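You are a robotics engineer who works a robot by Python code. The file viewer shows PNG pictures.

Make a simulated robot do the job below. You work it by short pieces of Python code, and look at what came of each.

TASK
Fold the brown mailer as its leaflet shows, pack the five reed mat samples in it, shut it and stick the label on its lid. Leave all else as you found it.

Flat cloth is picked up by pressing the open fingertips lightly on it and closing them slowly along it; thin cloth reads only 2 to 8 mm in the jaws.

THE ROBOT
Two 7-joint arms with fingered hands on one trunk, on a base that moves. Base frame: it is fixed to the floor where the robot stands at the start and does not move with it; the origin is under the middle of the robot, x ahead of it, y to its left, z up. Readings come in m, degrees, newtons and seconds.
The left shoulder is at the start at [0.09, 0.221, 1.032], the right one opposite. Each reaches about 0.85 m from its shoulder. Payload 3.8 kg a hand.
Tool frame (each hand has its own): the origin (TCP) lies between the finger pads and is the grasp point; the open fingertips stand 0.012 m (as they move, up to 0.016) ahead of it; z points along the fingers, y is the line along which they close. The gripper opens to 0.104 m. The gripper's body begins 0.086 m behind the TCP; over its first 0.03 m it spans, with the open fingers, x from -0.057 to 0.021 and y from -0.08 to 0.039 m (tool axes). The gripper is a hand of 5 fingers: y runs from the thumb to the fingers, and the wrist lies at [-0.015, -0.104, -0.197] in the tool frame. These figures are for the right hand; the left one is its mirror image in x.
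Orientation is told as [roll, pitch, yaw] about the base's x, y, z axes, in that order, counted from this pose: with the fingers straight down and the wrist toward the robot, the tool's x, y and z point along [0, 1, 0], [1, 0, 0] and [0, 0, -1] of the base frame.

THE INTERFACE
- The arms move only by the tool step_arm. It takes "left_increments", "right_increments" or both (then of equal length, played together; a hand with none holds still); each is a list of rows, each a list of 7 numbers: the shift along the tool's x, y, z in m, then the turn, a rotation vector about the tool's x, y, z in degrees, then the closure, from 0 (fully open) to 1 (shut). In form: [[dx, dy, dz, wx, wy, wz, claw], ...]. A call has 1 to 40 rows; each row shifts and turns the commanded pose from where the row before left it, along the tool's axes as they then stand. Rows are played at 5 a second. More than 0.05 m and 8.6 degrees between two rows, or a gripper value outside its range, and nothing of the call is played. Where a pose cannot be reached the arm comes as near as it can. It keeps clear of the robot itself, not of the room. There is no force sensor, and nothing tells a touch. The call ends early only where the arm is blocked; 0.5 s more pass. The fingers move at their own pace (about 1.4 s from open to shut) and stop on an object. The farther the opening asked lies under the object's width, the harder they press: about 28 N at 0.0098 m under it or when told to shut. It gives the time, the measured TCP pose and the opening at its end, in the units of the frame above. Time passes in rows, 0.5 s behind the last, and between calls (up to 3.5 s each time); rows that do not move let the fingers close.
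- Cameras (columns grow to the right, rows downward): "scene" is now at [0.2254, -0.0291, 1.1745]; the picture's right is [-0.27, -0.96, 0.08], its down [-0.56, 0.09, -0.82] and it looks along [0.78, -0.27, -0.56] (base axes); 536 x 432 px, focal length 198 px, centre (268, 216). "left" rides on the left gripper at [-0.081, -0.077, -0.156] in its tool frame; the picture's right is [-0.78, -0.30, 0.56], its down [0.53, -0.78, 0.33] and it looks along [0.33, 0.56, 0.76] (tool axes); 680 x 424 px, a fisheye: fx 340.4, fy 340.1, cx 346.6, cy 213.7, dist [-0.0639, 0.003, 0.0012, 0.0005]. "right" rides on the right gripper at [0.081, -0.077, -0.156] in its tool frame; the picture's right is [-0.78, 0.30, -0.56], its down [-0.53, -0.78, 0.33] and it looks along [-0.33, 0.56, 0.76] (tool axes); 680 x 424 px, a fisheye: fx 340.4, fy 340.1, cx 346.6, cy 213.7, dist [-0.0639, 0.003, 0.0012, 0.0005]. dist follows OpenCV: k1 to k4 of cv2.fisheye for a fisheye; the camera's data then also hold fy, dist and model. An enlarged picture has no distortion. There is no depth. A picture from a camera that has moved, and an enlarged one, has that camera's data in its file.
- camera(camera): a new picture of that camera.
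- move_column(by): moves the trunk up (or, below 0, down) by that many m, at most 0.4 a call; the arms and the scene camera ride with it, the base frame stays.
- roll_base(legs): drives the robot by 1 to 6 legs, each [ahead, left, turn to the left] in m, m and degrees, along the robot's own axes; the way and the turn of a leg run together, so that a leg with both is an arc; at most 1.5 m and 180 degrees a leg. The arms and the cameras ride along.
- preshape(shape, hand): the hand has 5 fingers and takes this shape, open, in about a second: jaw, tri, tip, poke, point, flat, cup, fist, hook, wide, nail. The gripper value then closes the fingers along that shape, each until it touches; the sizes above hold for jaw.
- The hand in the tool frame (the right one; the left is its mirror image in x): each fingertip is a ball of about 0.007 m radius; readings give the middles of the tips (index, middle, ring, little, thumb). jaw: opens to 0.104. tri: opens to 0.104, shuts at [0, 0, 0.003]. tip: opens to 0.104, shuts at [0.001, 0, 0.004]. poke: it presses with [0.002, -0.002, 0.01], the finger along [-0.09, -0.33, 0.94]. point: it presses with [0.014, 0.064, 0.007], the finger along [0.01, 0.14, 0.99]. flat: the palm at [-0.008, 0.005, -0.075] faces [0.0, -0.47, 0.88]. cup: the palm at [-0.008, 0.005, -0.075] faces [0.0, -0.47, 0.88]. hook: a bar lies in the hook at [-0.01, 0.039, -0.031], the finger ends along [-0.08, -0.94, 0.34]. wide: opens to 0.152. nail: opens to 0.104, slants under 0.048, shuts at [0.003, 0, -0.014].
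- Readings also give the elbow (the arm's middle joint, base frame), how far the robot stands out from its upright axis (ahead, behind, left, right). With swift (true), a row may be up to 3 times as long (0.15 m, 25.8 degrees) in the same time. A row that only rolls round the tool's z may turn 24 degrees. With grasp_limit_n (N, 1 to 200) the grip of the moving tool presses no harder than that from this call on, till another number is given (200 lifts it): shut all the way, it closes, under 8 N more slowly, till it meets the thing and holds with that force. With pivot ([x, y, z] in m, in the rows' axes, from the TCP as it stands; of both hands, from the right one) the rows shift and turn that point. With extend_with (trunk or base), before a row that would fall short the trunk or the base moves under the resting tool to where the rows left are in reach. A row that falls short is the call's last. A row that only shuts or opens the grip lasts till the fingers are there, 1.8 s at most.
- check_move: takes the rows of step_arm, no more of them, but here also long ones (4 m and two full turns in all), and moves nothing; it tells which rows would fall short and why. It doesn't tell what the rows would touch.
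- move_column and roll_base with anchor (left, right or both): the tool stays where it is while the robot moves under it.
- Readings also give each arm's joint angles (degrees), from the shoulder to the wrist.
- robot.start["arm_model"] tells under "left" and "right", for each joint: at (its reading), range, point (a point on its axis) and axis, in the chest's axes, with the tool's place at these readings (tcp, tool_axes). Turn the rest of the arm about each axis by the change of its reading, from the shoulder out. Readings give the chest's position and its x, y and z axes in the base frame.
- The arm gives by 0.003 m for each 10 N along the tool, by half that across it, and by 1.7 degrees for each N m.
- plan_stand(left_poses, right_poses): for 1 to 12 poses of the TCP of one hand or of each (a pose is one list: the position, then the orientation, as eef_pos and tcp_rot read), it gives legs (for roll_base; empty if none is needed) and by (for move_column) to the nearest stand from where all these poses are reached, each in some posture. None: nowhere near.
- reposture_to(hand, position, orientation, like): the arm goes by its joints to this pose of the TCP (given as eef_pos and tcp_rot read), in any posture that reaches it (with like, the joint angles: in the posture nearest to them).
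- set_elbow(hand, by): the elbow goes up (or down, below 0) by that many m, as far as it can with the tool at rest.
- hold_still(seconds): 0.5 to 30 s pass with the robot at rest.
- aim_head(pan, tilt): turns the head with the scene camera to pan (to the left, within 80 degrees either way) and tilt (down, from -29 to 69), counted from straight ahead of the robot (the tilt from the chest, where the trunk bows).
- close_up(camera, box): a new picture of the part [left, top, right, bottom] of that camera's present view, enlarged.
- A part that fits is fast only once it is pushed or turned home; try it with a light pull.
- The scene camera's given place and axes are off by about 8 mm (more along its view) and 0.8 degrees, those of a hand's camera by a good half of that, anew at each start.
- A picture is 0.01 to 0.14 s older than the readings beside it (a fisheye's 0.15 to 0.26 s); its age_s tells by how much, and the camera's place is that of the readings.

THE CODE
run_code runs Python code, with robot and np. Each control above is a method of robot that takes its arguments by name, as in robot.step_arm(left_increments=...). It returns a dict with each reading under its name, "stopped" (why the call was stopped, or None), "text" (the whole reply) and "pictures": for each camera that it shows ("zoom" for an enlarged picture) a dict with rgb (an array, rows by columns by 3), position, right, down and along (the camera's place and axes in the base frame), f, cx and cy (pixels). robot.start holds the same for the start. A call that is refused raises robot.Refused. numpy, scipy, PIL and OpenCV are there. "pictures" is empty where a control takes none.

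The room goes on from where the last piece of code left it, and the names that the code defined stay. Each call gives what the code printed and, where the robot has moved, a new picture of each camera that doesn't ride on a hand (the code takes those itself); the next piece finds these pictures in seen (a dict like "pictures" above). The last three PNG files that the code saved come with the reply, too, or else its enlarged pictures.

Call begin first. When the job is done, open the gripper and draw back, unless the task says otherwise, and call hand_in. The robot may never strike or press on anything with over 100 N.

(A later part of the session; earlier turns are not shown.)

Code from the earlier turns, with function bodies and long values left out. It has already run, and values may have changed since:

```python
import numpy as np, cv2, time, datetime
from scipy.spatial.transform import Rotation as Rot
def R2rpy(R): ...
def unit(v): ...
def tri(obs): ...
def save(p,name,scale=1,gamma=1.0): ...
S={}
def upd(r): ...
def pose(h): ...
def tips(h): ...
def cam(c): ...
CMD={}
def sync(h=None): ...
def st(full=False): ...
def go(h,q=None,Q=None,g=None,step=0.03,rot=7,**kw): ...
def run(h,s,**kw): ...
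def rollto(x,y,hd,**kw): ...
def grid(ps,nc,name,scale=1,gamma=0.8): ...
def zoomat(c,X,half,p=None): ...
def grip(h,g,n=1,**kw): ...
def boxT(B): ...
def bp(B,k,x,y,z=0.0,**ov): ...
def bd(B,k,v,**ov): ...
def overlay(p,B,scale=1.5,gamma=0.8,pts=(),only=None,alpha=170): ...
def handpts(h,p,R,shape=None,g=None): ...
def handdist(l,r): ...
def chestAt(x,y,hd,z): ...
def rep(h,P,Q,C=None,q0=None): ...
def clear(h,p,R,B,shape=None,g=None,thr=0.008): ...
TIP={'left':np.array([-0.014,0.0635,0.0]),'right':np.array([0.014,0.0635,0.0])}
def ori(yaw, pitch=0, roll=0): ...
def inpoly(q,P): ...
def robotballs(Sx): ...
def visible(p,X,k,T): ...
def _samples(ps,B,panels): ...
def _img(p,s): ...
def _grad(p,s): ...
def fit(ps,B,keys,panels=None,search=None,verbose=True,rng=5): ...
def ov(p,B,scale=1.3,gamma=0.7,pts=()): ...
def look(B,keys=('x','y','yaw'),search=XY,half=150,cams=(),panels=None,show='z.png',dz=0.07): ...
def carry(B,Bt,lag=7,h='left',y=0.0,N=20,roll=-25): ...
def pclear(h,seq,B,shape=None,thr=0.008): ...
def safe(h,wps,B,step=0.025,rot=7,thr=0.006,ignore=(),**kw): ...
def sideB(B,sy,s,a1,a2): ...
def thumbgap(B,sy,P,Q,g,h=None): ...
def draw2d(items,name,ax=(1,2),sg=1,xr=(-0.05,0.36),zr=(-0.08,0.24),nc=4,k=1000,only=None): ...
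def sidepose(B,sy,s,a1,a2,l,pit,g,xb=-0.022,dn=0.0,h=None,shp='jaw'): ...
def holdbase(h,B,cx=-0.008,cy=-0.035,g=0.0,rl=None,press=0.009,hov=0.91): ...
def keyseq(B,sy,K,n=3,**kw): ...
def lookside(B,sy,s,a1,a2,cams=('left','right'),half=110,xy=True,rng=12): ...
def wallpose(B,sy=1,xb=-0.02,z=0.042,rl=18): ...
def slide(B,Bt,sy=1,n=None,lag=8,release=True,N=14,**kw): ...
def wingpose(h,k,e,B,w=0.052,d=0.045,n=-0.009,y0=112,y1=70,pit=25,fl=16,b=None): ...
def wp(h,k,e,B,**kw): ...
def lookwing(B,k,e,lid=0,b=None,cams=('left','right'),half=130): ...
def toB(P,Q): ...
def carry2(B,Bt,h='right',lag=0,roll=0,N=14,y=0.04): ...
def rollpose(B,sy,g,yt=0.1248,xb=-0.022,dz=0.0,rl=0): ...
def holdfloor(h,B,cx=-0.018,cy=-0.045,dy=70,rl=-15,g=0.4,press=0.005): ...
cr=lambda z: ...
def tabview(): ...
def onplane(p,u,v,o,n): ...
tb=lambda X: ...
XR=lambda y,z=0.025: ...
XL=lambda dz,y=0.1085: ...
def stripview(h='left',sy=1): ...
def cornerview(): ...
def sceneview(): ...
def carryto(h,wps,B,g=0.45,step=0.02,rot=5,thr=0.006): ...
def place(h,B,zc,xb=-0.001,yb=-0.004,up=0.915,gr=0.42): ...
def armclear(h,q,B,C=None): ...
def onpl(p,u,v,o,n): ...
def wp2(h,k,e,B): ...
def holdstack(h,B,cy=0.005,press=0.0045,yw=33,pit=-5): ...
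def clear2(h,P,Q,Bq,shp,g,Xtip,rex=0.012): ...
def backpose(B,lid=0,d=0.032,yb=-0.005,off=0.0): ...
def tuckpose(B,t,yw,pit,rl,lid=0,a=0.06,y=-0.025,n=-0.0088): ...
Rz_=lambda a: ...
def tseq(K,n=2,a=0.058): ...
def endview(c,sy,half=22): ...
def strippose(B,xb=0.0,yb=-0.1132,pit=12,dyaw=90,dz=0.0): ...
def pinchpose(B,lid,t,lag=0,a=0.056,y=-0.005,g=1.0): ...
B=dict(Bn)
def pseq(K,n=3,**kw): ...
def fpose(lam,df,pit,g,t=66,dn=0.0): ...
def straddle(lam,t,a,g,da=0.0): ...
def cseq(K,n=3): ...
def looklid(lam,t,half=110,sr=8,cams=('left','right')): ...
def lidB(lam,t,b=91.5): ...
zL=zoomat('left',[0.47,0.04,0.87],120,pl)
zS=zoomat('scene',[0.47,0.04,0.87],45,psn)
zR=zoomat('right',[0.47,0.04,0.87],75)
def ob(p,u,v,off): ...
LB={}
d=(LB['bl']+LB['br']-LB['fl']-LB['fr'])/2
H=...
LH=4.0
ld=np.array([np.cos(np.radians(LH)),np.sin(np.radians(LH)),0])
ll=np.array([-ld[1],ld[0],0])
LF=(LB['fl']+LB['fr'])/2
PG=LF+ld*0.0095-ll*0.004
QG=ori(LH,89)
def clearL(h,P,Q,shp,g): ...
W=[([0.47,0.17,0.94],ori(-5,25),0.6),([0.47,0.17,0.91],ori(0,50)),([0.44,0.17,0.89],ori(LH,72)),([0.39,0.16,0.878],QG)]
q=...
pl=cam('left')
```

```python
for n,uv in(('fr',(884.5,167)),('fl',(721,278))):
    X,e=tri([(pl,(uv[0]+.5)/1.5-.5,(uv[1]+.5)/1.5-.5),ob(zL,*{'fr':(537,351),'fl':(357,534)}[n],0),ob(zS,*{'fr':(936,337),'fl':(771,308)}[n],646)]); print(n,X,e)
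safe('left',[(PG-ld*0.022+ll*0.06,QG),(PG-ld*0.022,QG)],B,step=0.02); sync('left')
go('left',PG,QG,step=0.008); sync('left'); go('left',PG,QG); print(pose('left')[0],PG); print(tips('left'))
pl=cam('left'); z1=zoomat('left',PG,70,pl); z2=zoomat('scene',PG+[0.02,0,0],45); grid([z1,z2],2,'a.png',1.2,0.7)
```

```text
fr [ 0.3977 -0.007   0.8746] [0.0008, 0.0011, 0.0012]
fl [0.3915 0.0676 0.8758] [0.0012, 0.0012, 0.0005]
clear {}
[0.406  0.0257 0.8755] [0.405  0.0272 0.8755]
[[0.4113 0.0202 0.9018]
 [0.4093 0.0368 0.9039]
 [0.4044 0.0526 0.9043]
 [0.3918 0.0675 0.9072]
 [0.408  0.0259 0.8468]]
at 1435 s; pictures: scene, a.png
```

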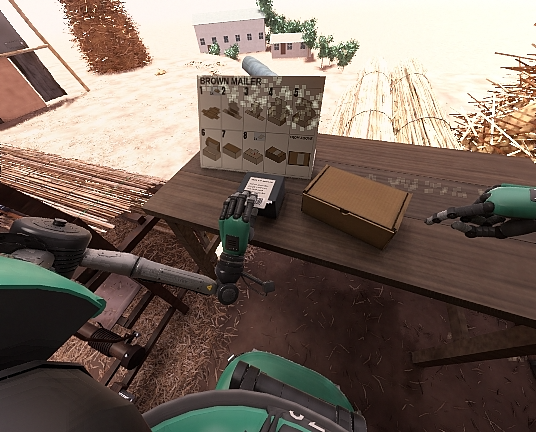

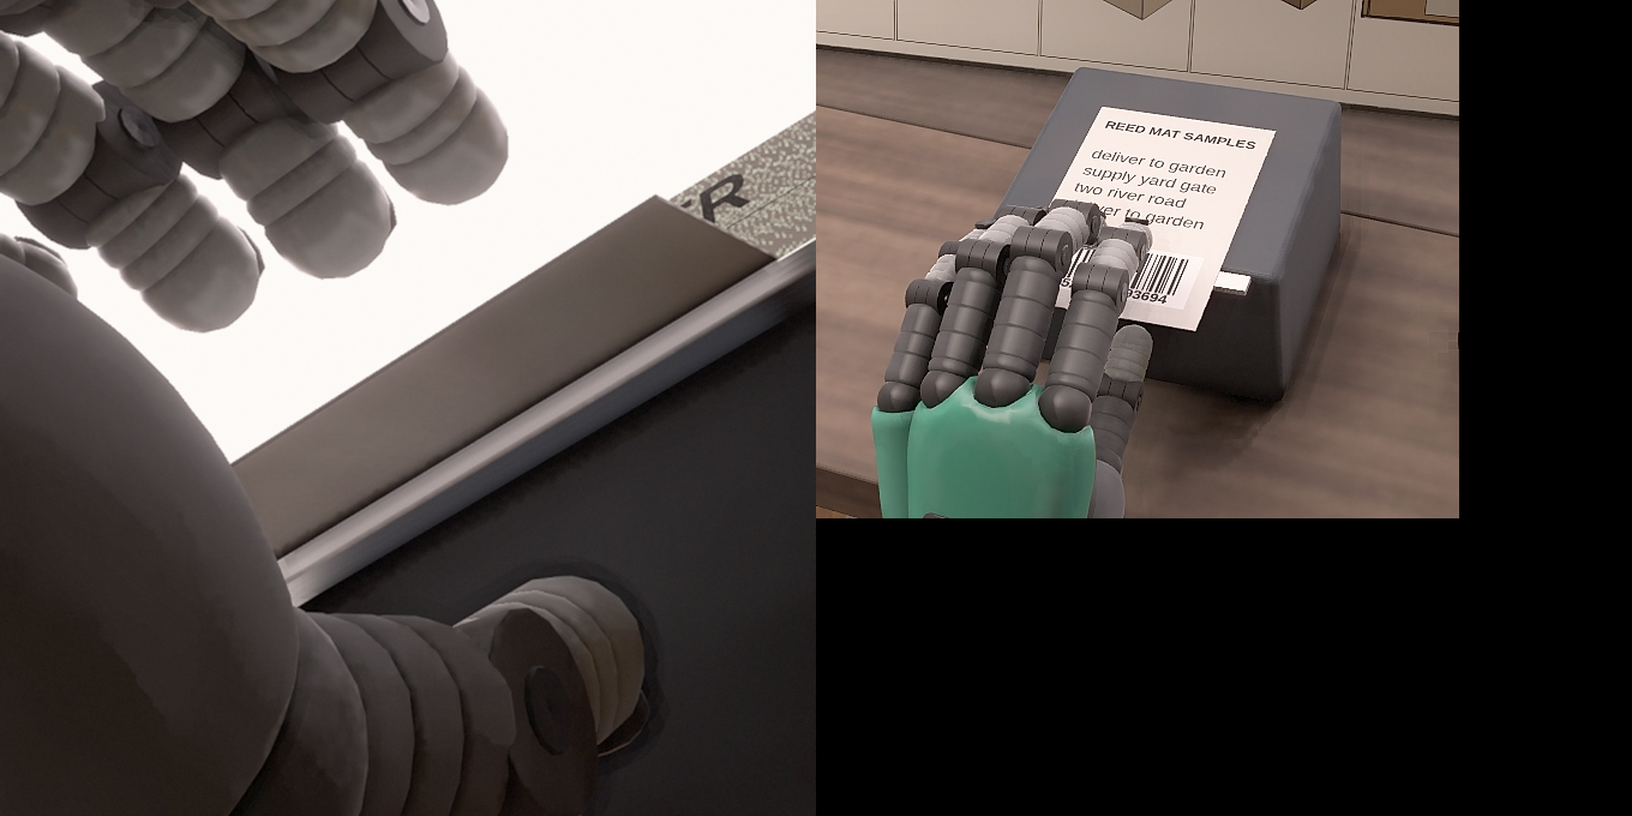

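```python
run('left',[(PG,QG,g) for g in(0.68,0.76,0.84,0.9)],grasp_limit_n=10); grip('left',1.0); upd(robot.hold_still(seconds=1.0)); print(S['left_grip_width']); print(tips('left')); st()
pl=cam('left'); z1=zoomat('left',PG,70,pl); z2=zoomat('scene',PG+[0.02,0,0],45); z3=zoomat('right',PG+[0.04,0,0],57); grid([z1,z2,z3],3,'a.png',0.95,0.7)
```

```text
0.0
[[0.4099 0.0192 0.882 ]
 [0.4093 0.0373 0.8818]
 [0.4038 0.0534 0.8809]
 [0.3912 0.0665 0.8788]
 [0.4081 0.0261 0.8706]]
left: p=[0.4057 0.0257 0.8756] rpy=[ 14.2 -88.5 -10.2] w=0.0 jaw elb=[0.11  0.266 0.983] q=[52.5, 56.5, -103.1, 109.3, -86.8, -100.2, 125.6] err=[ 0.7 -1.5  0.1]mm 0.6deg
right: p=[ 0.4173 -0.4164  0.9104] rpy=[ -0.1 -12.4  73.7] w=0.0958 point elb=[ 0.085 -0.68   1.113] q=[91.6, 77.3, -87.8, 104.2, 129.1, -54.5, -62.1] err=[ 0.2 -0.  -0.2]mm 0.1deg
base [-0.0663 -0.1844  0.4   ] chest [-0.0466 -0.1836  1.1304] t 1439.9
at 1440 s; pictures: scene, a.png
```

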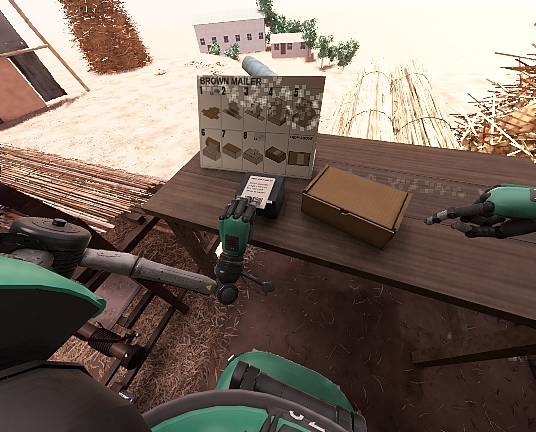

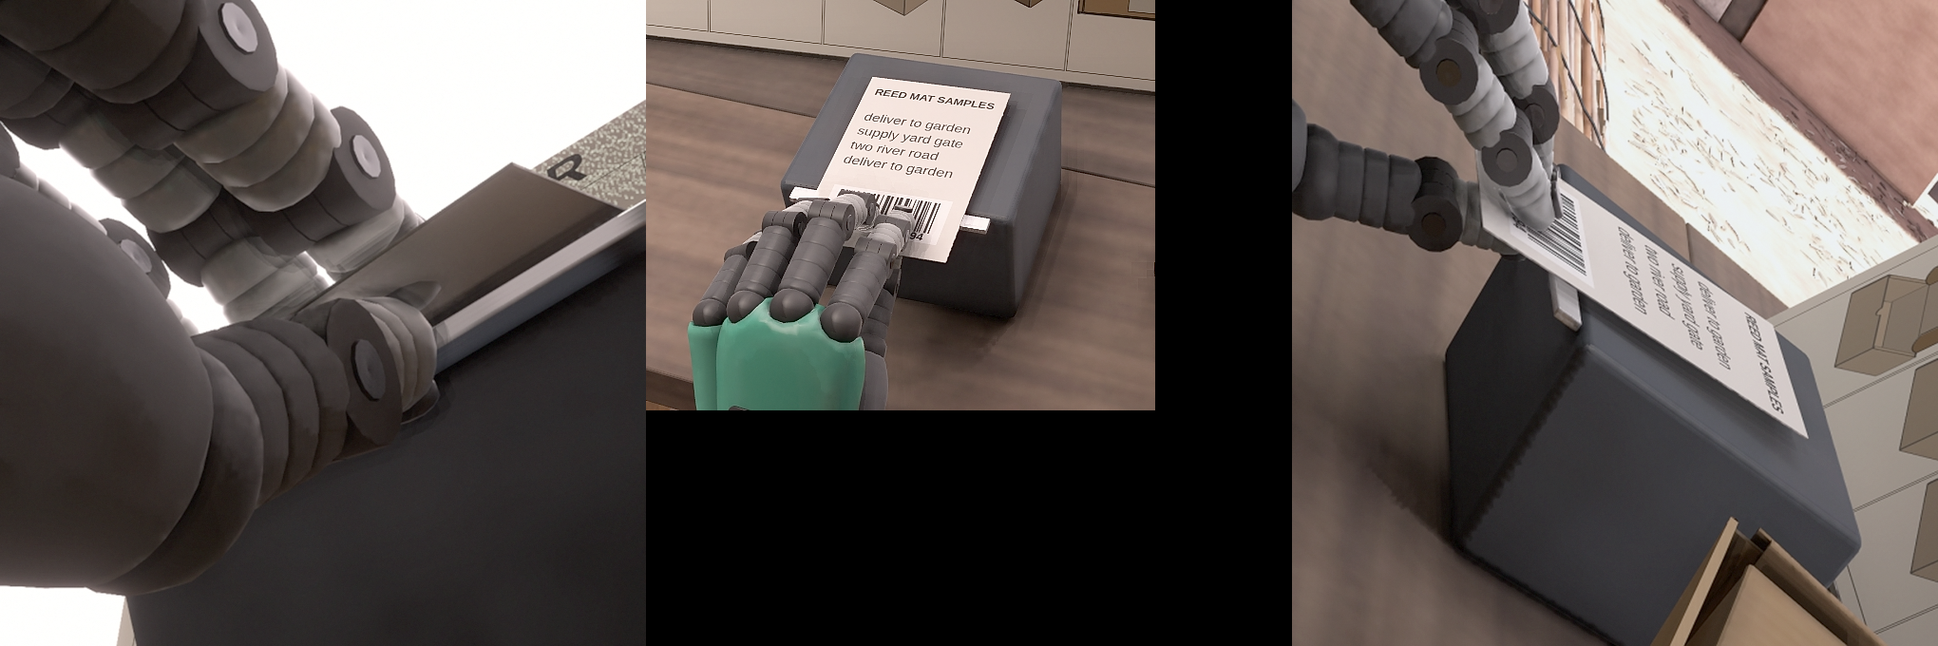

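```python
go('left',PG+[0,0,0.008],QG,step=0.002); go('left',PG+[0,0,0.045],QG,step=0.006); sync('left'); upd(robot.hold_still(seconds=0.5))
Pc=pose('left')[0]+ld*0.045
zL=zoomat('left',Pc,110); zS=zoomat('scene',Pc,45); zR=zoomat('right',Pc,65); grid([zL,zS,zR],3,'a.png',0.95,0.8)
```

```text
at 1443 s; pictures: scene, a.png
```

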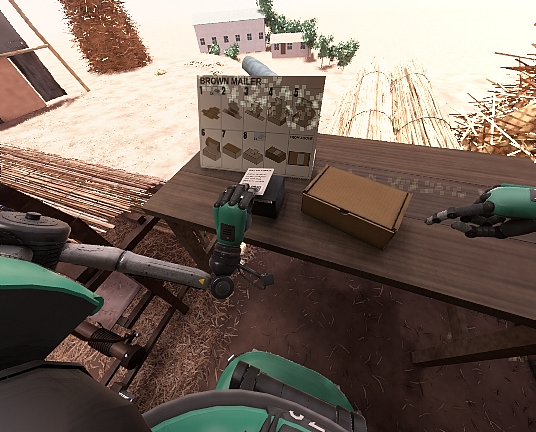

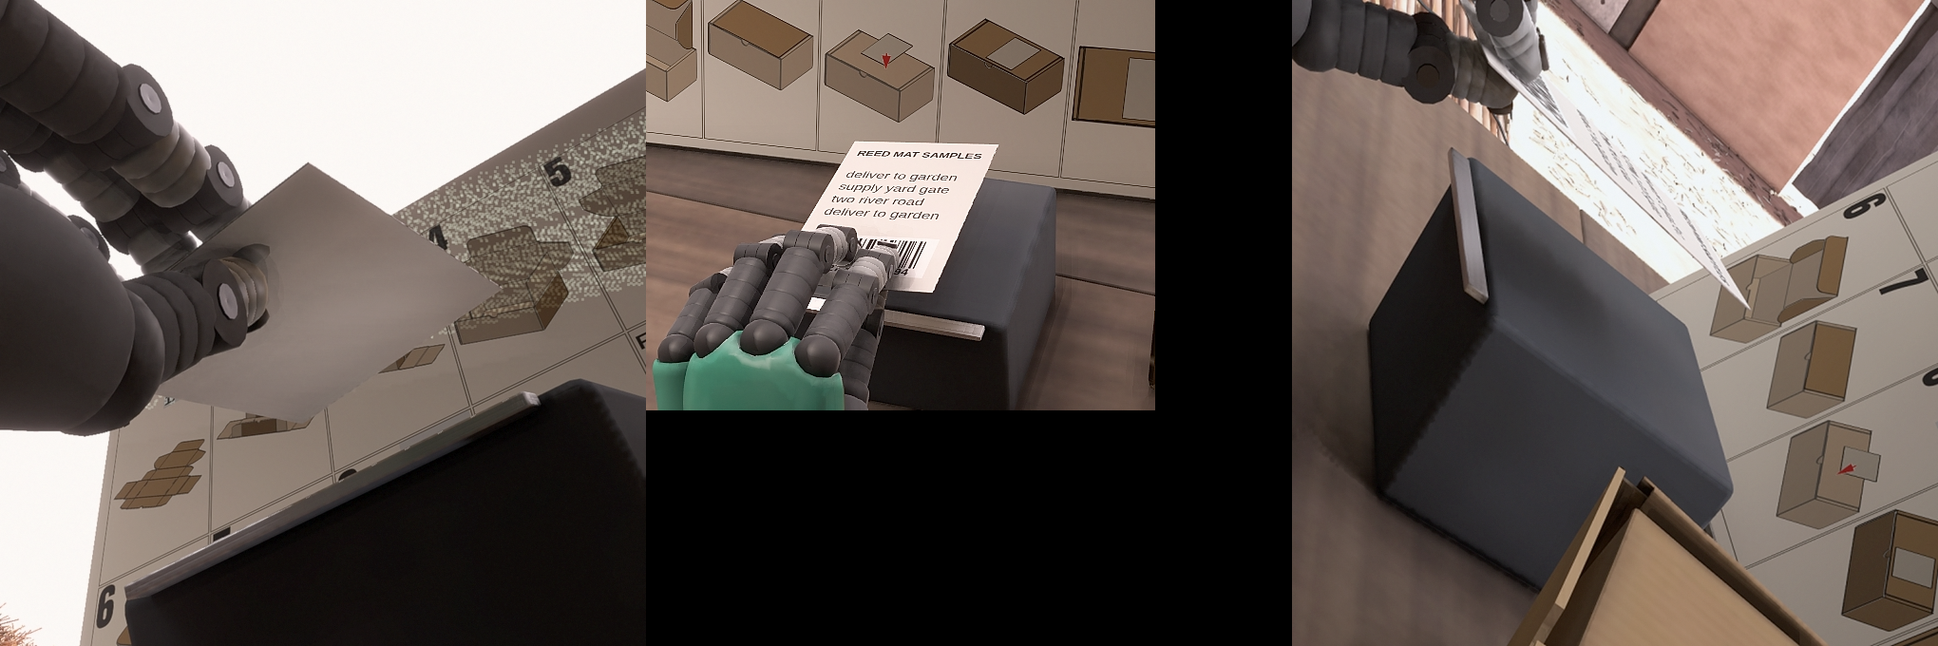

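```python
Pl,Ql=pose('left'); LT={}
for n,a,b,c in(('fr',(308,163),(933,292),None),('br',(500,288),(1000,144),(1750,310)),('bl',(308,419),(854,141),None)):
    o=[ob(zL,*a,0),ob(zS,*b,646)]+([ob(zR,*c,1292)] if c else []); X,e=tri(o); LT[n]=(X-Pl)@Ql; print(n,X,e,LT[n])
print(np.linalg.norm(LT['fr']-LT['br']),np.linalg.norm(LT['bl']-LT['br']))
ex=unit(LT['br']-LT['fr']); ey=unit((LT['bl']-LT['br'])-ex*((LT['bl']-LT['br'])@ex)); RL=np.stack([ex,ey,np.cross(ex,ey)],1); cL=(LT['fr']+LT['bl'])/2
print('label axes in world',Ql@RL,Rot.from_matrix(Ql@RL).as_euler('xyz',degrees=True),'centre tool',cL)
```

```text
fr [ 0.3976 -0.0086  0.9238] [0.0007, 0.0007] [-0.0336  0.0028 -0.0101]
br [0.5109 0.0011 0.9166] [0.0004, 0.0004, 0.0005] [-0.0324 -0.0012  0.1038]
bl [0.5038 0.0754 0.9092] [0.0024, 0.0024] [ 0.0422 -0.009   0.1025]
0.11390619374799536 0.07495253157177235
label axes in world [[ 0.9944 -0.0914  0.054 ]
 [ 0.0855  0.9909  0.1038]
 [-0.063  -0.0986  0.9931]] [-5.6713  3.6092  4.9121] centre tool [ 0.0043 -0.0031  0.0462]
at 1443 s; pictures: none, as the robot has not moved
```

```python
ZLID=0.0838
def labelpose(B,th,dz=0.0,cx=-0.0005,cy=-0.020,dyaw=0,roll=0):
    Rl=Rot.from_euler('z',B['yaw']+dyaw,degrees=True).as_matrix()@Rot.from_euler('y',th,degrees=True).as_matrix()@Rot.from_euler('x',roll,degrees=True).as_matrix()
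    far=bp(B,'base',cx+0.057,cy,ZLID+dz); c=far-Rl[:,0]*0.057
    Q=Rl@RL.T; return c-Q@cL,Q
q=S['left_joint angles']
for th in(10,12,14,16,18):
    P,Q=labelpose(B,th); print(th,np.round(R2rpy(Q)),clear('left',P,Q,B,'jaw',1.0,thr=0.015)); q=rep('left',P,Q,q0=q)
def presspose(B,xb,yb,dz=0.0,pit=12,dyaw=90):
    Q=ori(B['yaw']+dyaw,pit); return bp(B,'base',xb,yb,ZLID+0.0075+dz)-Q@TIP['right'],Q
Pp,Qp=presspose(B,0.046,-0.02,0.002); rep('right',Pp,Qp,q0=S['right_joint angles']); print(clear('right',Pp,Qp,B,'point',0,thr=0.015),handdist((*labelpose(B,14),'jaw',0.85),(Pp,Qp,'point',0)))
```

```text
10 [ 36. -80. -54.] {'f': (-4, (0, -21, -32)), 'lid': (-2, (0, -16, -20)), 'tuck': (-2, (0, -16, -20))}
left [ 0.464 -0.231  0.904] [ 58  29 -96 100 -80 -72 115]  0.0 elb [0.19 0.15 0.94] wr [ 0.27 -0.14  0.83]
12 [ 30. -78. -48.] {'f': (0, (0, -21, -32)), 'lid': (3, (0, -16, -20)), 'tuck': (3, (0, -16, -20))}
left [ 0.465 -0.232  0.908] [ 56  30 -92 102 -80 -68 113]  0.0 elb [0.18 0.16 0.94] wr [ 0.27 -0.14  0.84]
14 [ 25. -77. -43.] {'f': (4, (0, -21, -32)), 'lid': (7, (0, -16, -20)), 'tuck': (7, (0, -16, -20))}
left [ 0.466 -0.232  0.911] [ 54  31 -89 104 -78 -65 110]  0.0 elb [0.18 0.16 0.93] wr [ 0.27 -0.14  0.85]
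16 [ 22. -75. -40.] {'f': (9, (0, -21, -32)), 'lid': (11, (0, -19, -26)), 'tuck': (11, (0, -19, -26))}
left [ 0.467 -0.232  0.915] [ 53  31 -86 106 -75 -63 107]  0.0 elb [0.17 0.16 0.93] wr [ 0.27 -0.14  0.86]
18 [ 19. -73. -37.] {'f': (13, (0, -21, -32))}
left [ 0.468 -0.232  0.918] [ 52  32 -84 108 -73 -61 104]  0.0 elb [0.17 0.17 0.93] wr [ 0.27 -0.14  0.87]
right [ 0.548 -0.317  0.882] [ 85  44 -80  72 121 -56 -59]  0.0 elb [ 0.22 -0.59  1.07] wr [ 0.52 -0.46  1.05]
{'lid': (3, (14, 64, 0))} 0.0668442532044766
at 1443 s; pictures: none, as the robot has not moved
```

```python
TH=14.5
P,Q=labelpose(B,TH,0.012)
safe('left',[([0.42,-0.02,0.945],QG),(P+[-0.005,0.03,0.025],Q),(P+[0,0,0.012],Q)],B,step=0.015,rot=4); sync('left'); go('left',P,Q,step=0.006); sync('left')
Pp,Qp=presspose(B,0.046,-0.02,0.002)
safe('right',[(Pp+[-0.02,-0.06,0.06],Qp)],B); sync('right')
upd(robot.aim_head(pan=-5,tilt=35))
Bn=look(B,keys=('x','y','yaw','f'),half=80,cams=('right',),dz=0.06,panels=('f','sl','sr','tl','tr'))
def labelpts(h='left'):
    P,Q=pose(h); return [P+Q@(cL+RL@np.array([sx*0.057,sy*0.038,0])) for sx,sy in((1,1),(1,-1),(-1,-1),(-1,1))]
T=boxT(Bn)['base']; print(np.round((np.array(labelpts())-T[:3,3])@T[:3,:3],4))
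zS=zoomat('scene',bp(B,'base',0,-0.02,0.09),50); zR=zoomat('right',bp(B,'base',0,-0.02,0.09),130)
grid([overlay(p,Bn,1.3,0.8,pts=labelpts(),only=('lid',)) for p in(zS,zR)],2,'a.png',1,1)
```

```text
clear {}
clear {}
fit {'x': 0.5145, 'y': -0.2188, 'yaw': -16.5, 'f': 84.9} inl 0.95 137
[[ 0.0557  0.017   0.0951]
 [ 0.0553 -0.059   0.0948]
 [-0.0549 -0.0586  0.1238]
 [-0.0545  0.0174  0.1241]]
at 1451 s; pictures: scene, z.png, a.png
```

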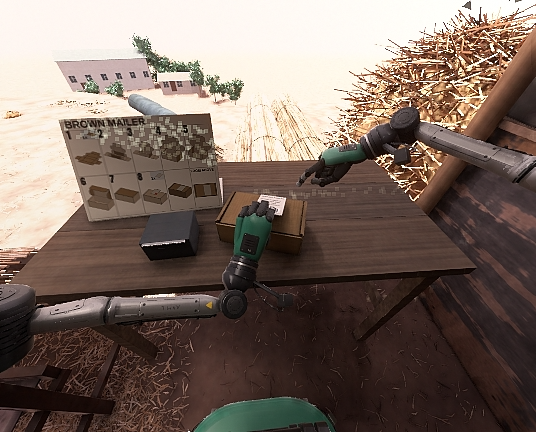

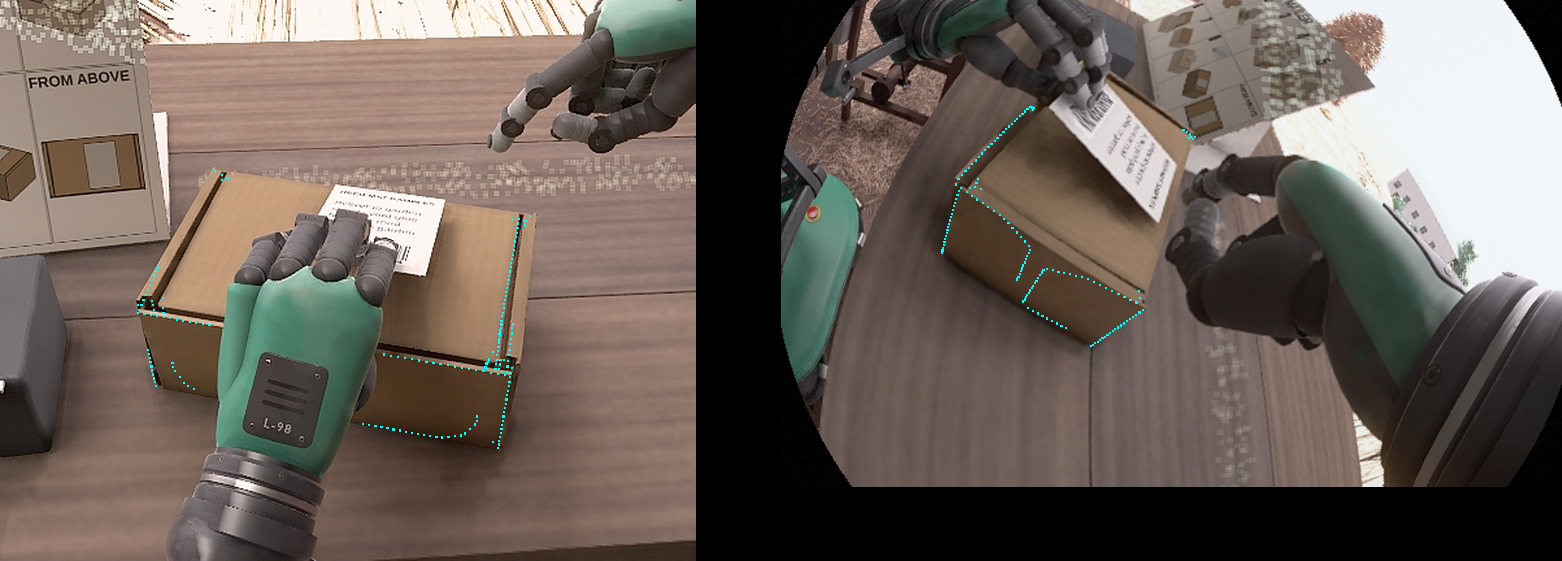

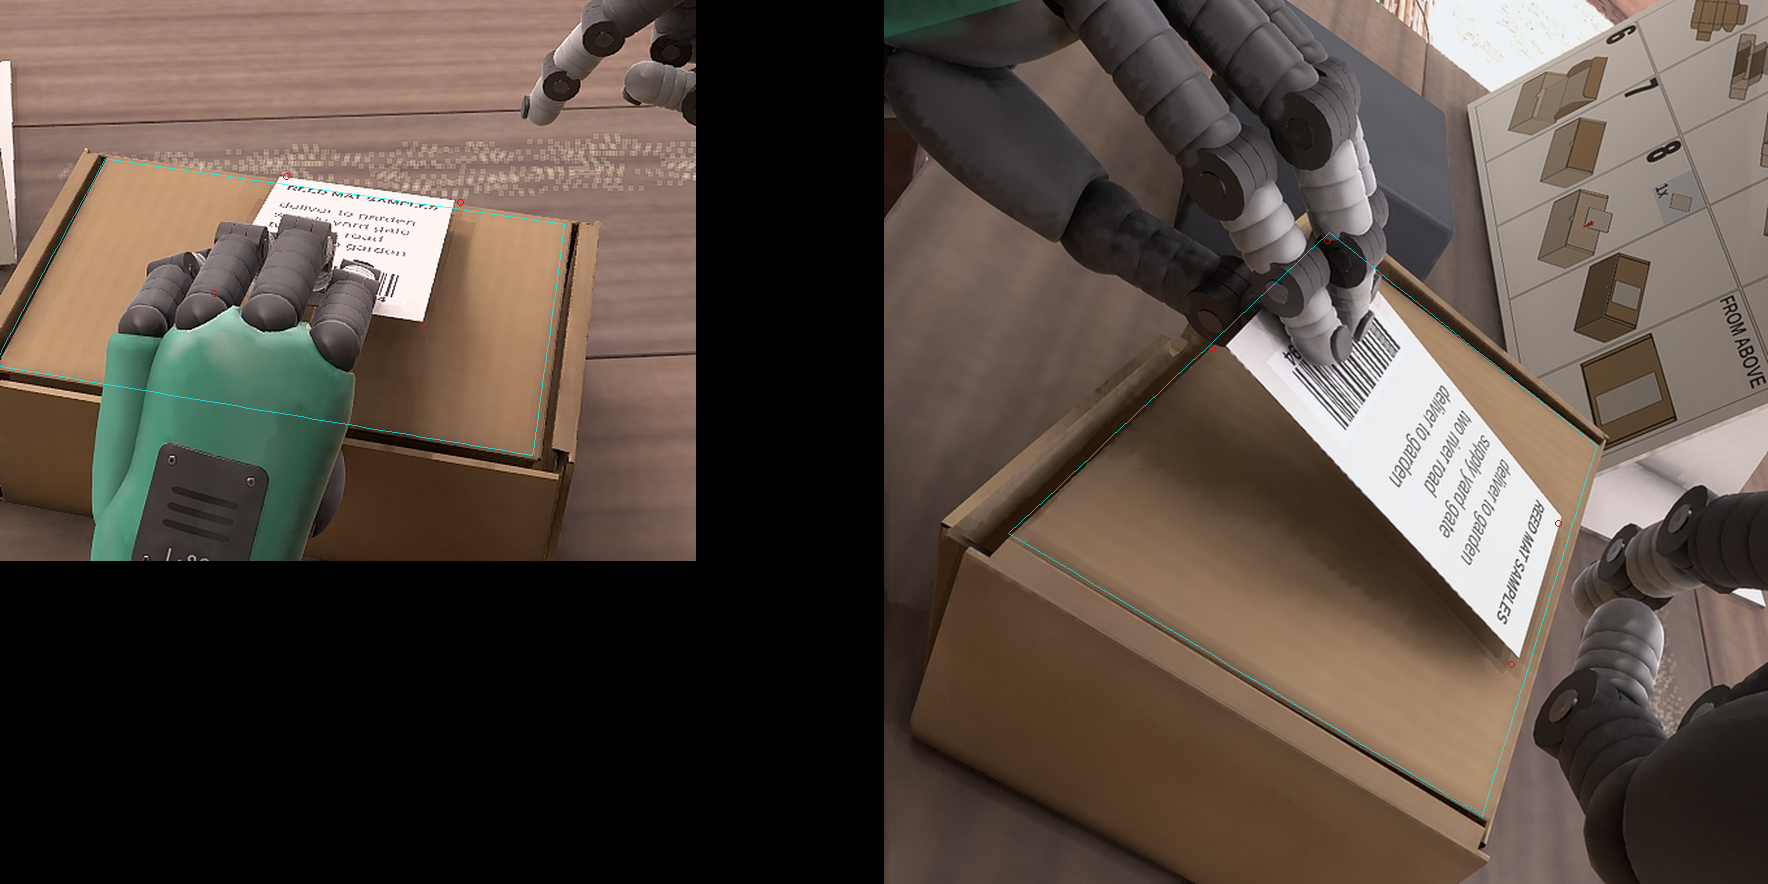

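```python
o13=lambda p,u,v,off:(p,(u-off+.5)/1.3-.5,(v+.5)/1.3-.5)
Pl,Ql=pose('left'); LT={}
for n,a,b in(('bl',(279,174),(1561,518)),('br',(454,200),(1519,657)),('fr',(422,321),(1226,347)),('lidFR',(538,459),(1009,534)),('lidFL',None,None)):
    if a is None: continue
    X,e=tri([o13(zS,*a,0),o13(zR,*b,884)]); print(n,np.round((X-T[:3,3])@T[:3,:3],4),e); LT[n]=(X-Pl)@Ql
ex=unit(LT['br']-LT['fr']); ey=unit((LT['bl']-LT['br'])-ex*((LT['bl']-LT['br'])@ex)); RL2=np.stack([ex,ey,np.cross(ex,ey)],1); cL2=(LT['fr']+LT['bl'])/2
print(cL,cL2,Rot.from_matrix(T[:3,:3].T@Ql@RL2).as_euler('xyz',degrees=True))
```

```text
bl [0.0557 0.0202 0.0959] [0.0003, 0.0003]
br [ 0.0561 -0.0559  0.0958] [0.0005, 0.0005]
fr [-0.0527 -0.0579  0.1255] [0.0005, 0.0005]
lidFR [-0.0675 -0.1053  0.0806] [0.001, 0.001]
[ 0.0043 -0.0031  0.0462] [ 0.0064 -0.0018  0.0469] [ 0.2461 15.249   1.0347]
at 1451 s; pictures: none, as the robot has not moved
```

```python
B.update({k:Bn[k] for k in('x','y','yaw')}); RL,cL=RL2,cL2
P,Q=labelpose(B,15,0.004); go('left',P,Q,step=0.004); sync('left')
P,Q=labelpose(B,15,0.0); go('left',P,Q,step=0.002); T=boxT(B)['base']; print(np.round((np.array(labelpts())-T[:3,3])@T[:3,:3],4),(pose('left')[0]-P)*1000)
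Pp,Qp=presspose(B,0.048,-0.02,0.0025)
safe('right',[(Pp+[0,0,0.025],Qp)],B); sync('right'); go('right',Pp+[0,0,0.006],Qp,step=0.008); sync('right'); print((tips('right')[0]-T[:3,3])@T[:3,:3])
zS=zoomat('scene',bp(B,'base',0.02,-0.02,0.09),45); zR=zoomat('right',bp(B,'base',0.01,-0.04,0.09),130); zL=zoomat('left',bp(B,'base',0.0,-0.03,0.09),80)
grid([zS,zR,zL],3,'a.png',0.95,0.8)
```

```text
[[ 0.0568  0.0183  0.0828]
 [ 0.0571 -0.0577  0.083 ]
 [-0.053  -0.058   0.1127]
 [-0.0533  0.018   0.1125]] [ 0.4679 -0.133  -0.6806]
clear {}
[ 0.0488 -0.0224  0.0984]
at 1455 s; pictures: scene, a.png
```

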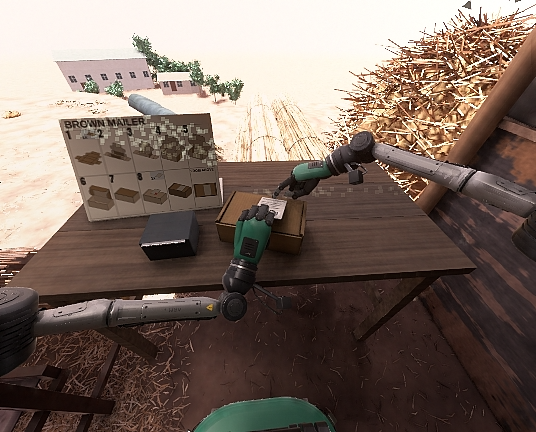

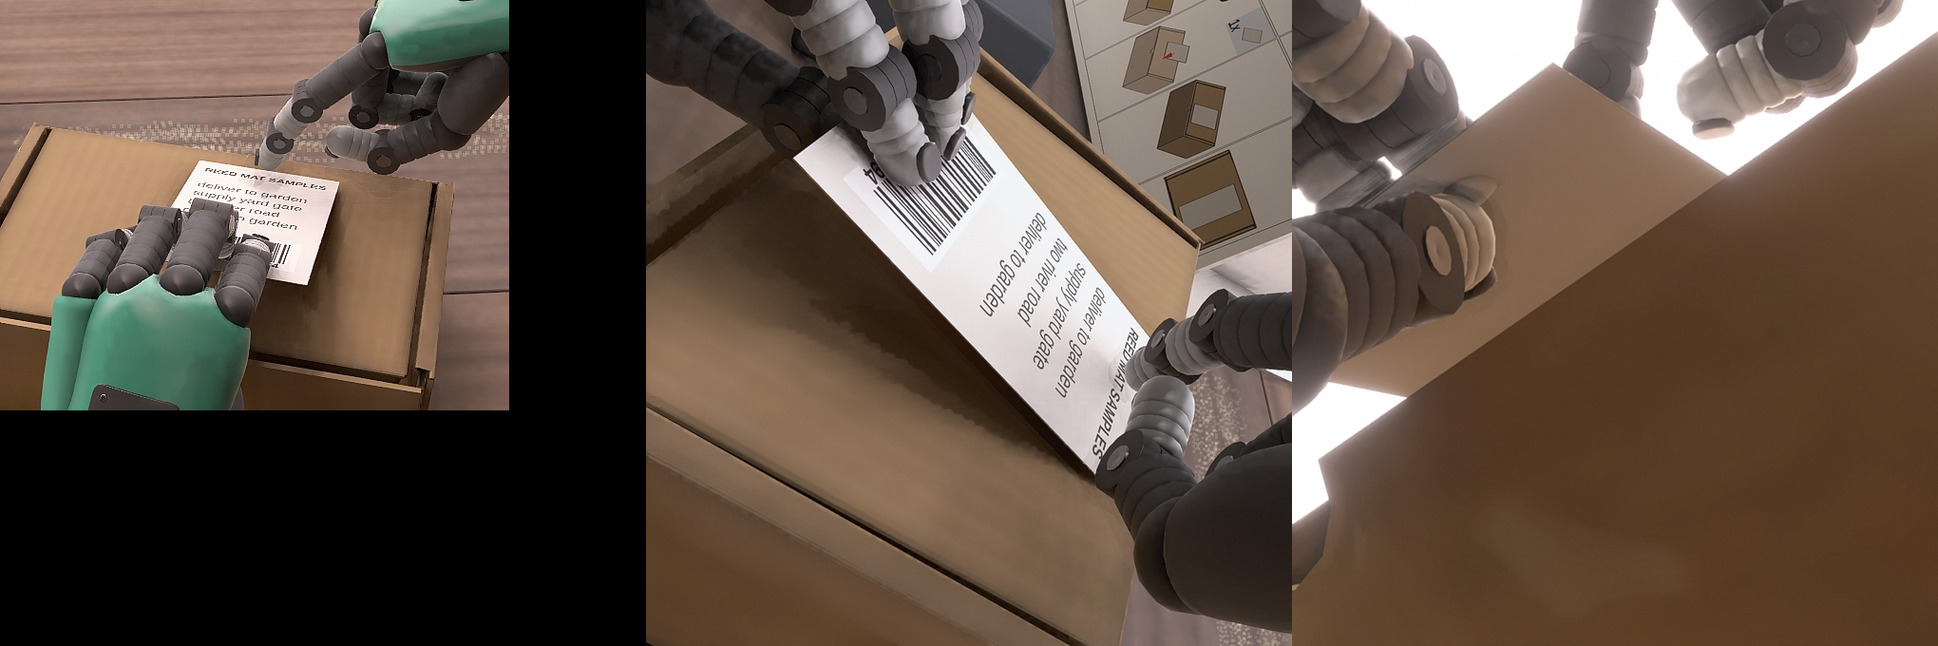

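```python
Pp,Qp=presspose(B,0.051,-0.0195,0.0)
go('right',Pp+[0,0,0.006],Qp,step=0.004); go('right',Pp+[0,0,-0.003],Qp,step=0.002); print((tips('right')[0]-T[:3,3])@T[:3,:3],(pose('right')[0]-CMD['right'][0])*1000)
P,Q=CMD['left']
run('left',[(P+Q[:,1]*0.053*(1-g)*0.6,Q,g) for g in(0.95,0.9,0.85,0.8)]); upd(robot.hold_still(seconds=0.5)); print(S['left_grip_width'],np.round((tips('left')-T[:3,3])@T[:3,:3],4))
zS=zoomat('scene',bp(B,'base',0.02,-0.02,0.09),45); zR=zoomat('right',bp(B,'base',0.0,-0.04,0.09),130); zL=zoomat('left',bp(B,'base',0.0,-0.03,0.09),80)
grid([zS,zR,zL],3,'a.png',0.95,0.8)
```

```text
[ 0.0506 -0.0219  0.093 ] [-0.7834 -1.5109  2.9024]
0.0208 [[-0.0352 -0.0355  0.1344]
 [-0.0347 -0.019   0.1343]
 [-0.0375 -0.0022  0.1375]
 [-0.0479  0.0136  0.1438]
 [-0.0439 -0.0251  0.099 ]]
at 1458 s; pictures: scene, a.png
```

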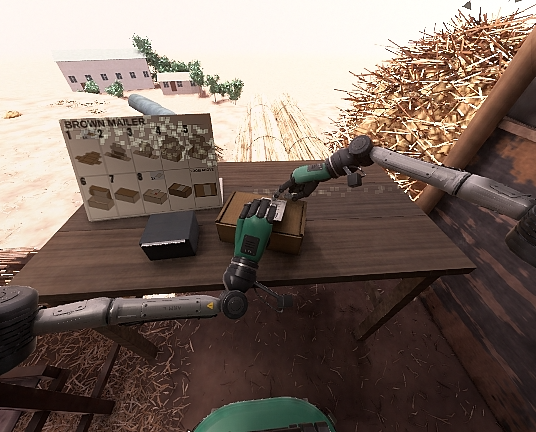

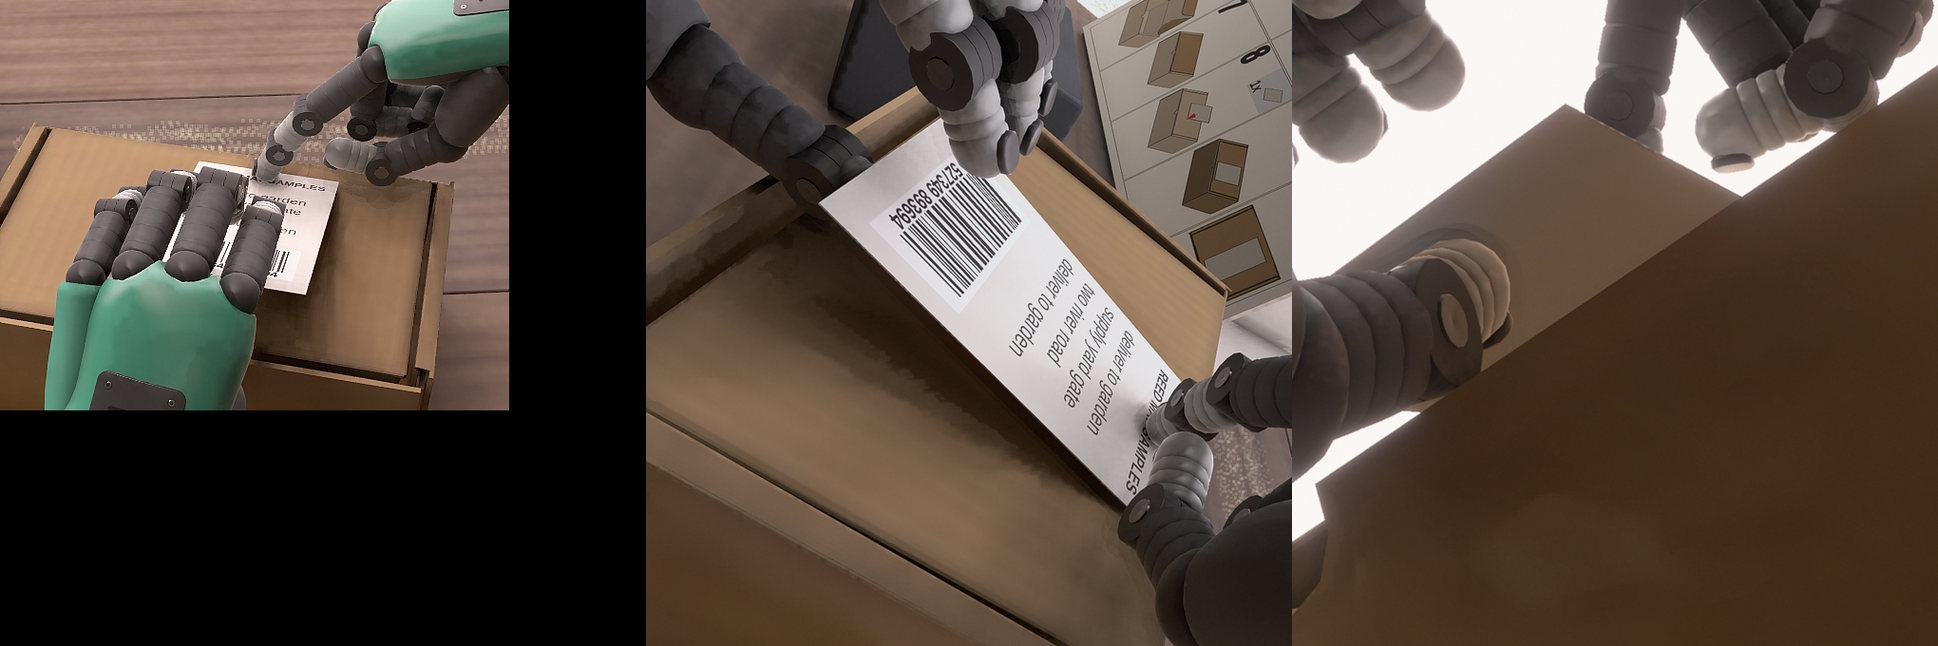

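```python
P,Q=CMD['left']; xb=bd(B,'base',[1,0,0])
go('left',P-xb*0.012+[0,0,-0.001],Q,step=0.003); go('left',P-xb*0.026+[0,0,-0.003],Q,step=0.002); go('left',P-xb*0.05+[0,0,0.005],Q,step=0.008); upd(robot.hold_still(seconds=0.5)); sync('left')
print((tips('right')[0]-T[:3,3])@T[:3,:3],(pose('right')[0]-CMD['right'][0])*1000)
zS=zoomat('scene',bp(B,'base',0.0,-0.02,0.09),45); zR=zoomat('right',bp(B,'base',0.0,-0.04,0.085),130)
tg=[bp(B,'base',-0.0005+sx*0.057,-0.02+sy*0.038,0.083) for sx,sy in((1,1),(1,-1),(-1,-1),(-1,1))]
grid([overlay(p,None,1.3,0.8,pts=tg) for p in(zS,zR)],2,'a.png',1,1)
```

```text
[ 0.051  -0.0215  0.0906] [-0.1747 -0.5947  2.2024]
at 1464 s; pictures: scene, a.png
```

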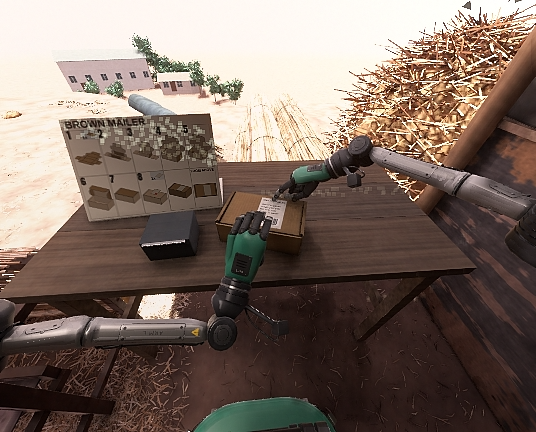

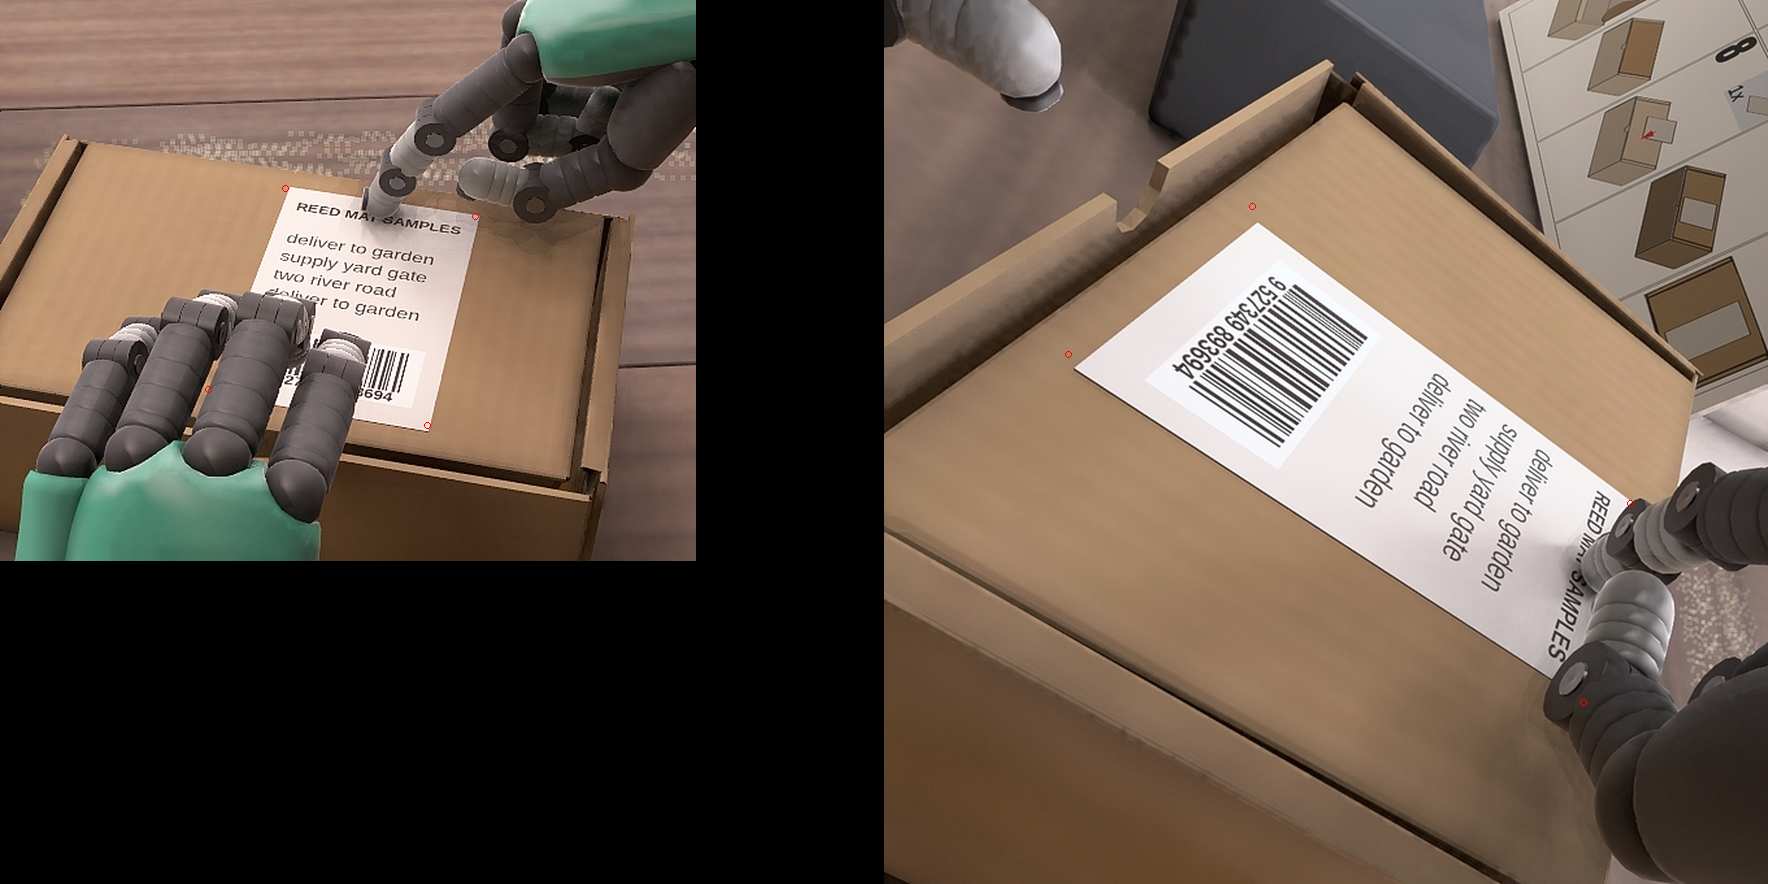

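```python
P,Q=CMD['left']; safe('left',[(P+[-0.01,0.05,0.02],Q)],B); sync('left')
def presslabel(x,y,pr=0.0055,hold=1.0):
    dz=-(0.066-x)*0.023-0.0005
    Pp,Qp=presspose(B,x,y,dz,pit=6)
    go('right',Pp+[0,0,0.009],Qp,step=0.015); go('right',Pp+[0,0,-pr],Qp,step=0.004); upd(robot.hold_still(seconds=hold))
    print((x,y),np.round((tips('right')[0]-T[:3,3])@T[:3,:3],4),'dz',round((pose('right')[0]-CMD['right'][0])[2]*1000,1),'rot',round(np.degrees(Rot.from_matrix(pose('right')[1].T@Qp).magnitude()),1))
    go('right',Pp+[0,0,0.009],Qp,step=0.006)
go('right',CMD['right'][0]+[0,0,0.013],step=0.005); sync('right')
for x,y in((0,-0.02),(0.04,0.003),(0.04,-0.043),(-0.04,-0.043),(-0.04,0.003)): presslabel(x,y)
go('right',CMD['right'][0]+bd(B,'base',[0.02,-0.05,0.03]),step=0.02); sync('right')
zS=zoomat('scene',bp(B,'base',0.0,-0.0,0.07),55); zR=zoomat('right',bp(B,'base',0.0,-0.02,0.085),150)
grid([overlay(p,None,1.3,0.8,pts=tg) for p in(zS,zR)],2,'a.png',1,1)
```

```text
clear {}
(0, -0.02) [-0.0015 -0.0209  0.0869] dz 2.3 rot 0.6
(0.04, 0.003) [0.0393 0.0021 0.0884] dz 2.5 rot 0.6
(0.04, -0.043) [ 0.0405 -0.0448  0.0892] dz 3.4 rot 0.6
(-0.04, -0.043) [-0.0389 -0.0427  0.0859] dz 2.1 rot 0.4
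(-0.04, 0.003) [-0.0382  0.0017  0.0867] dz 2.9 rot 0.5
at 1489 s; pictures: scene, a.png
```

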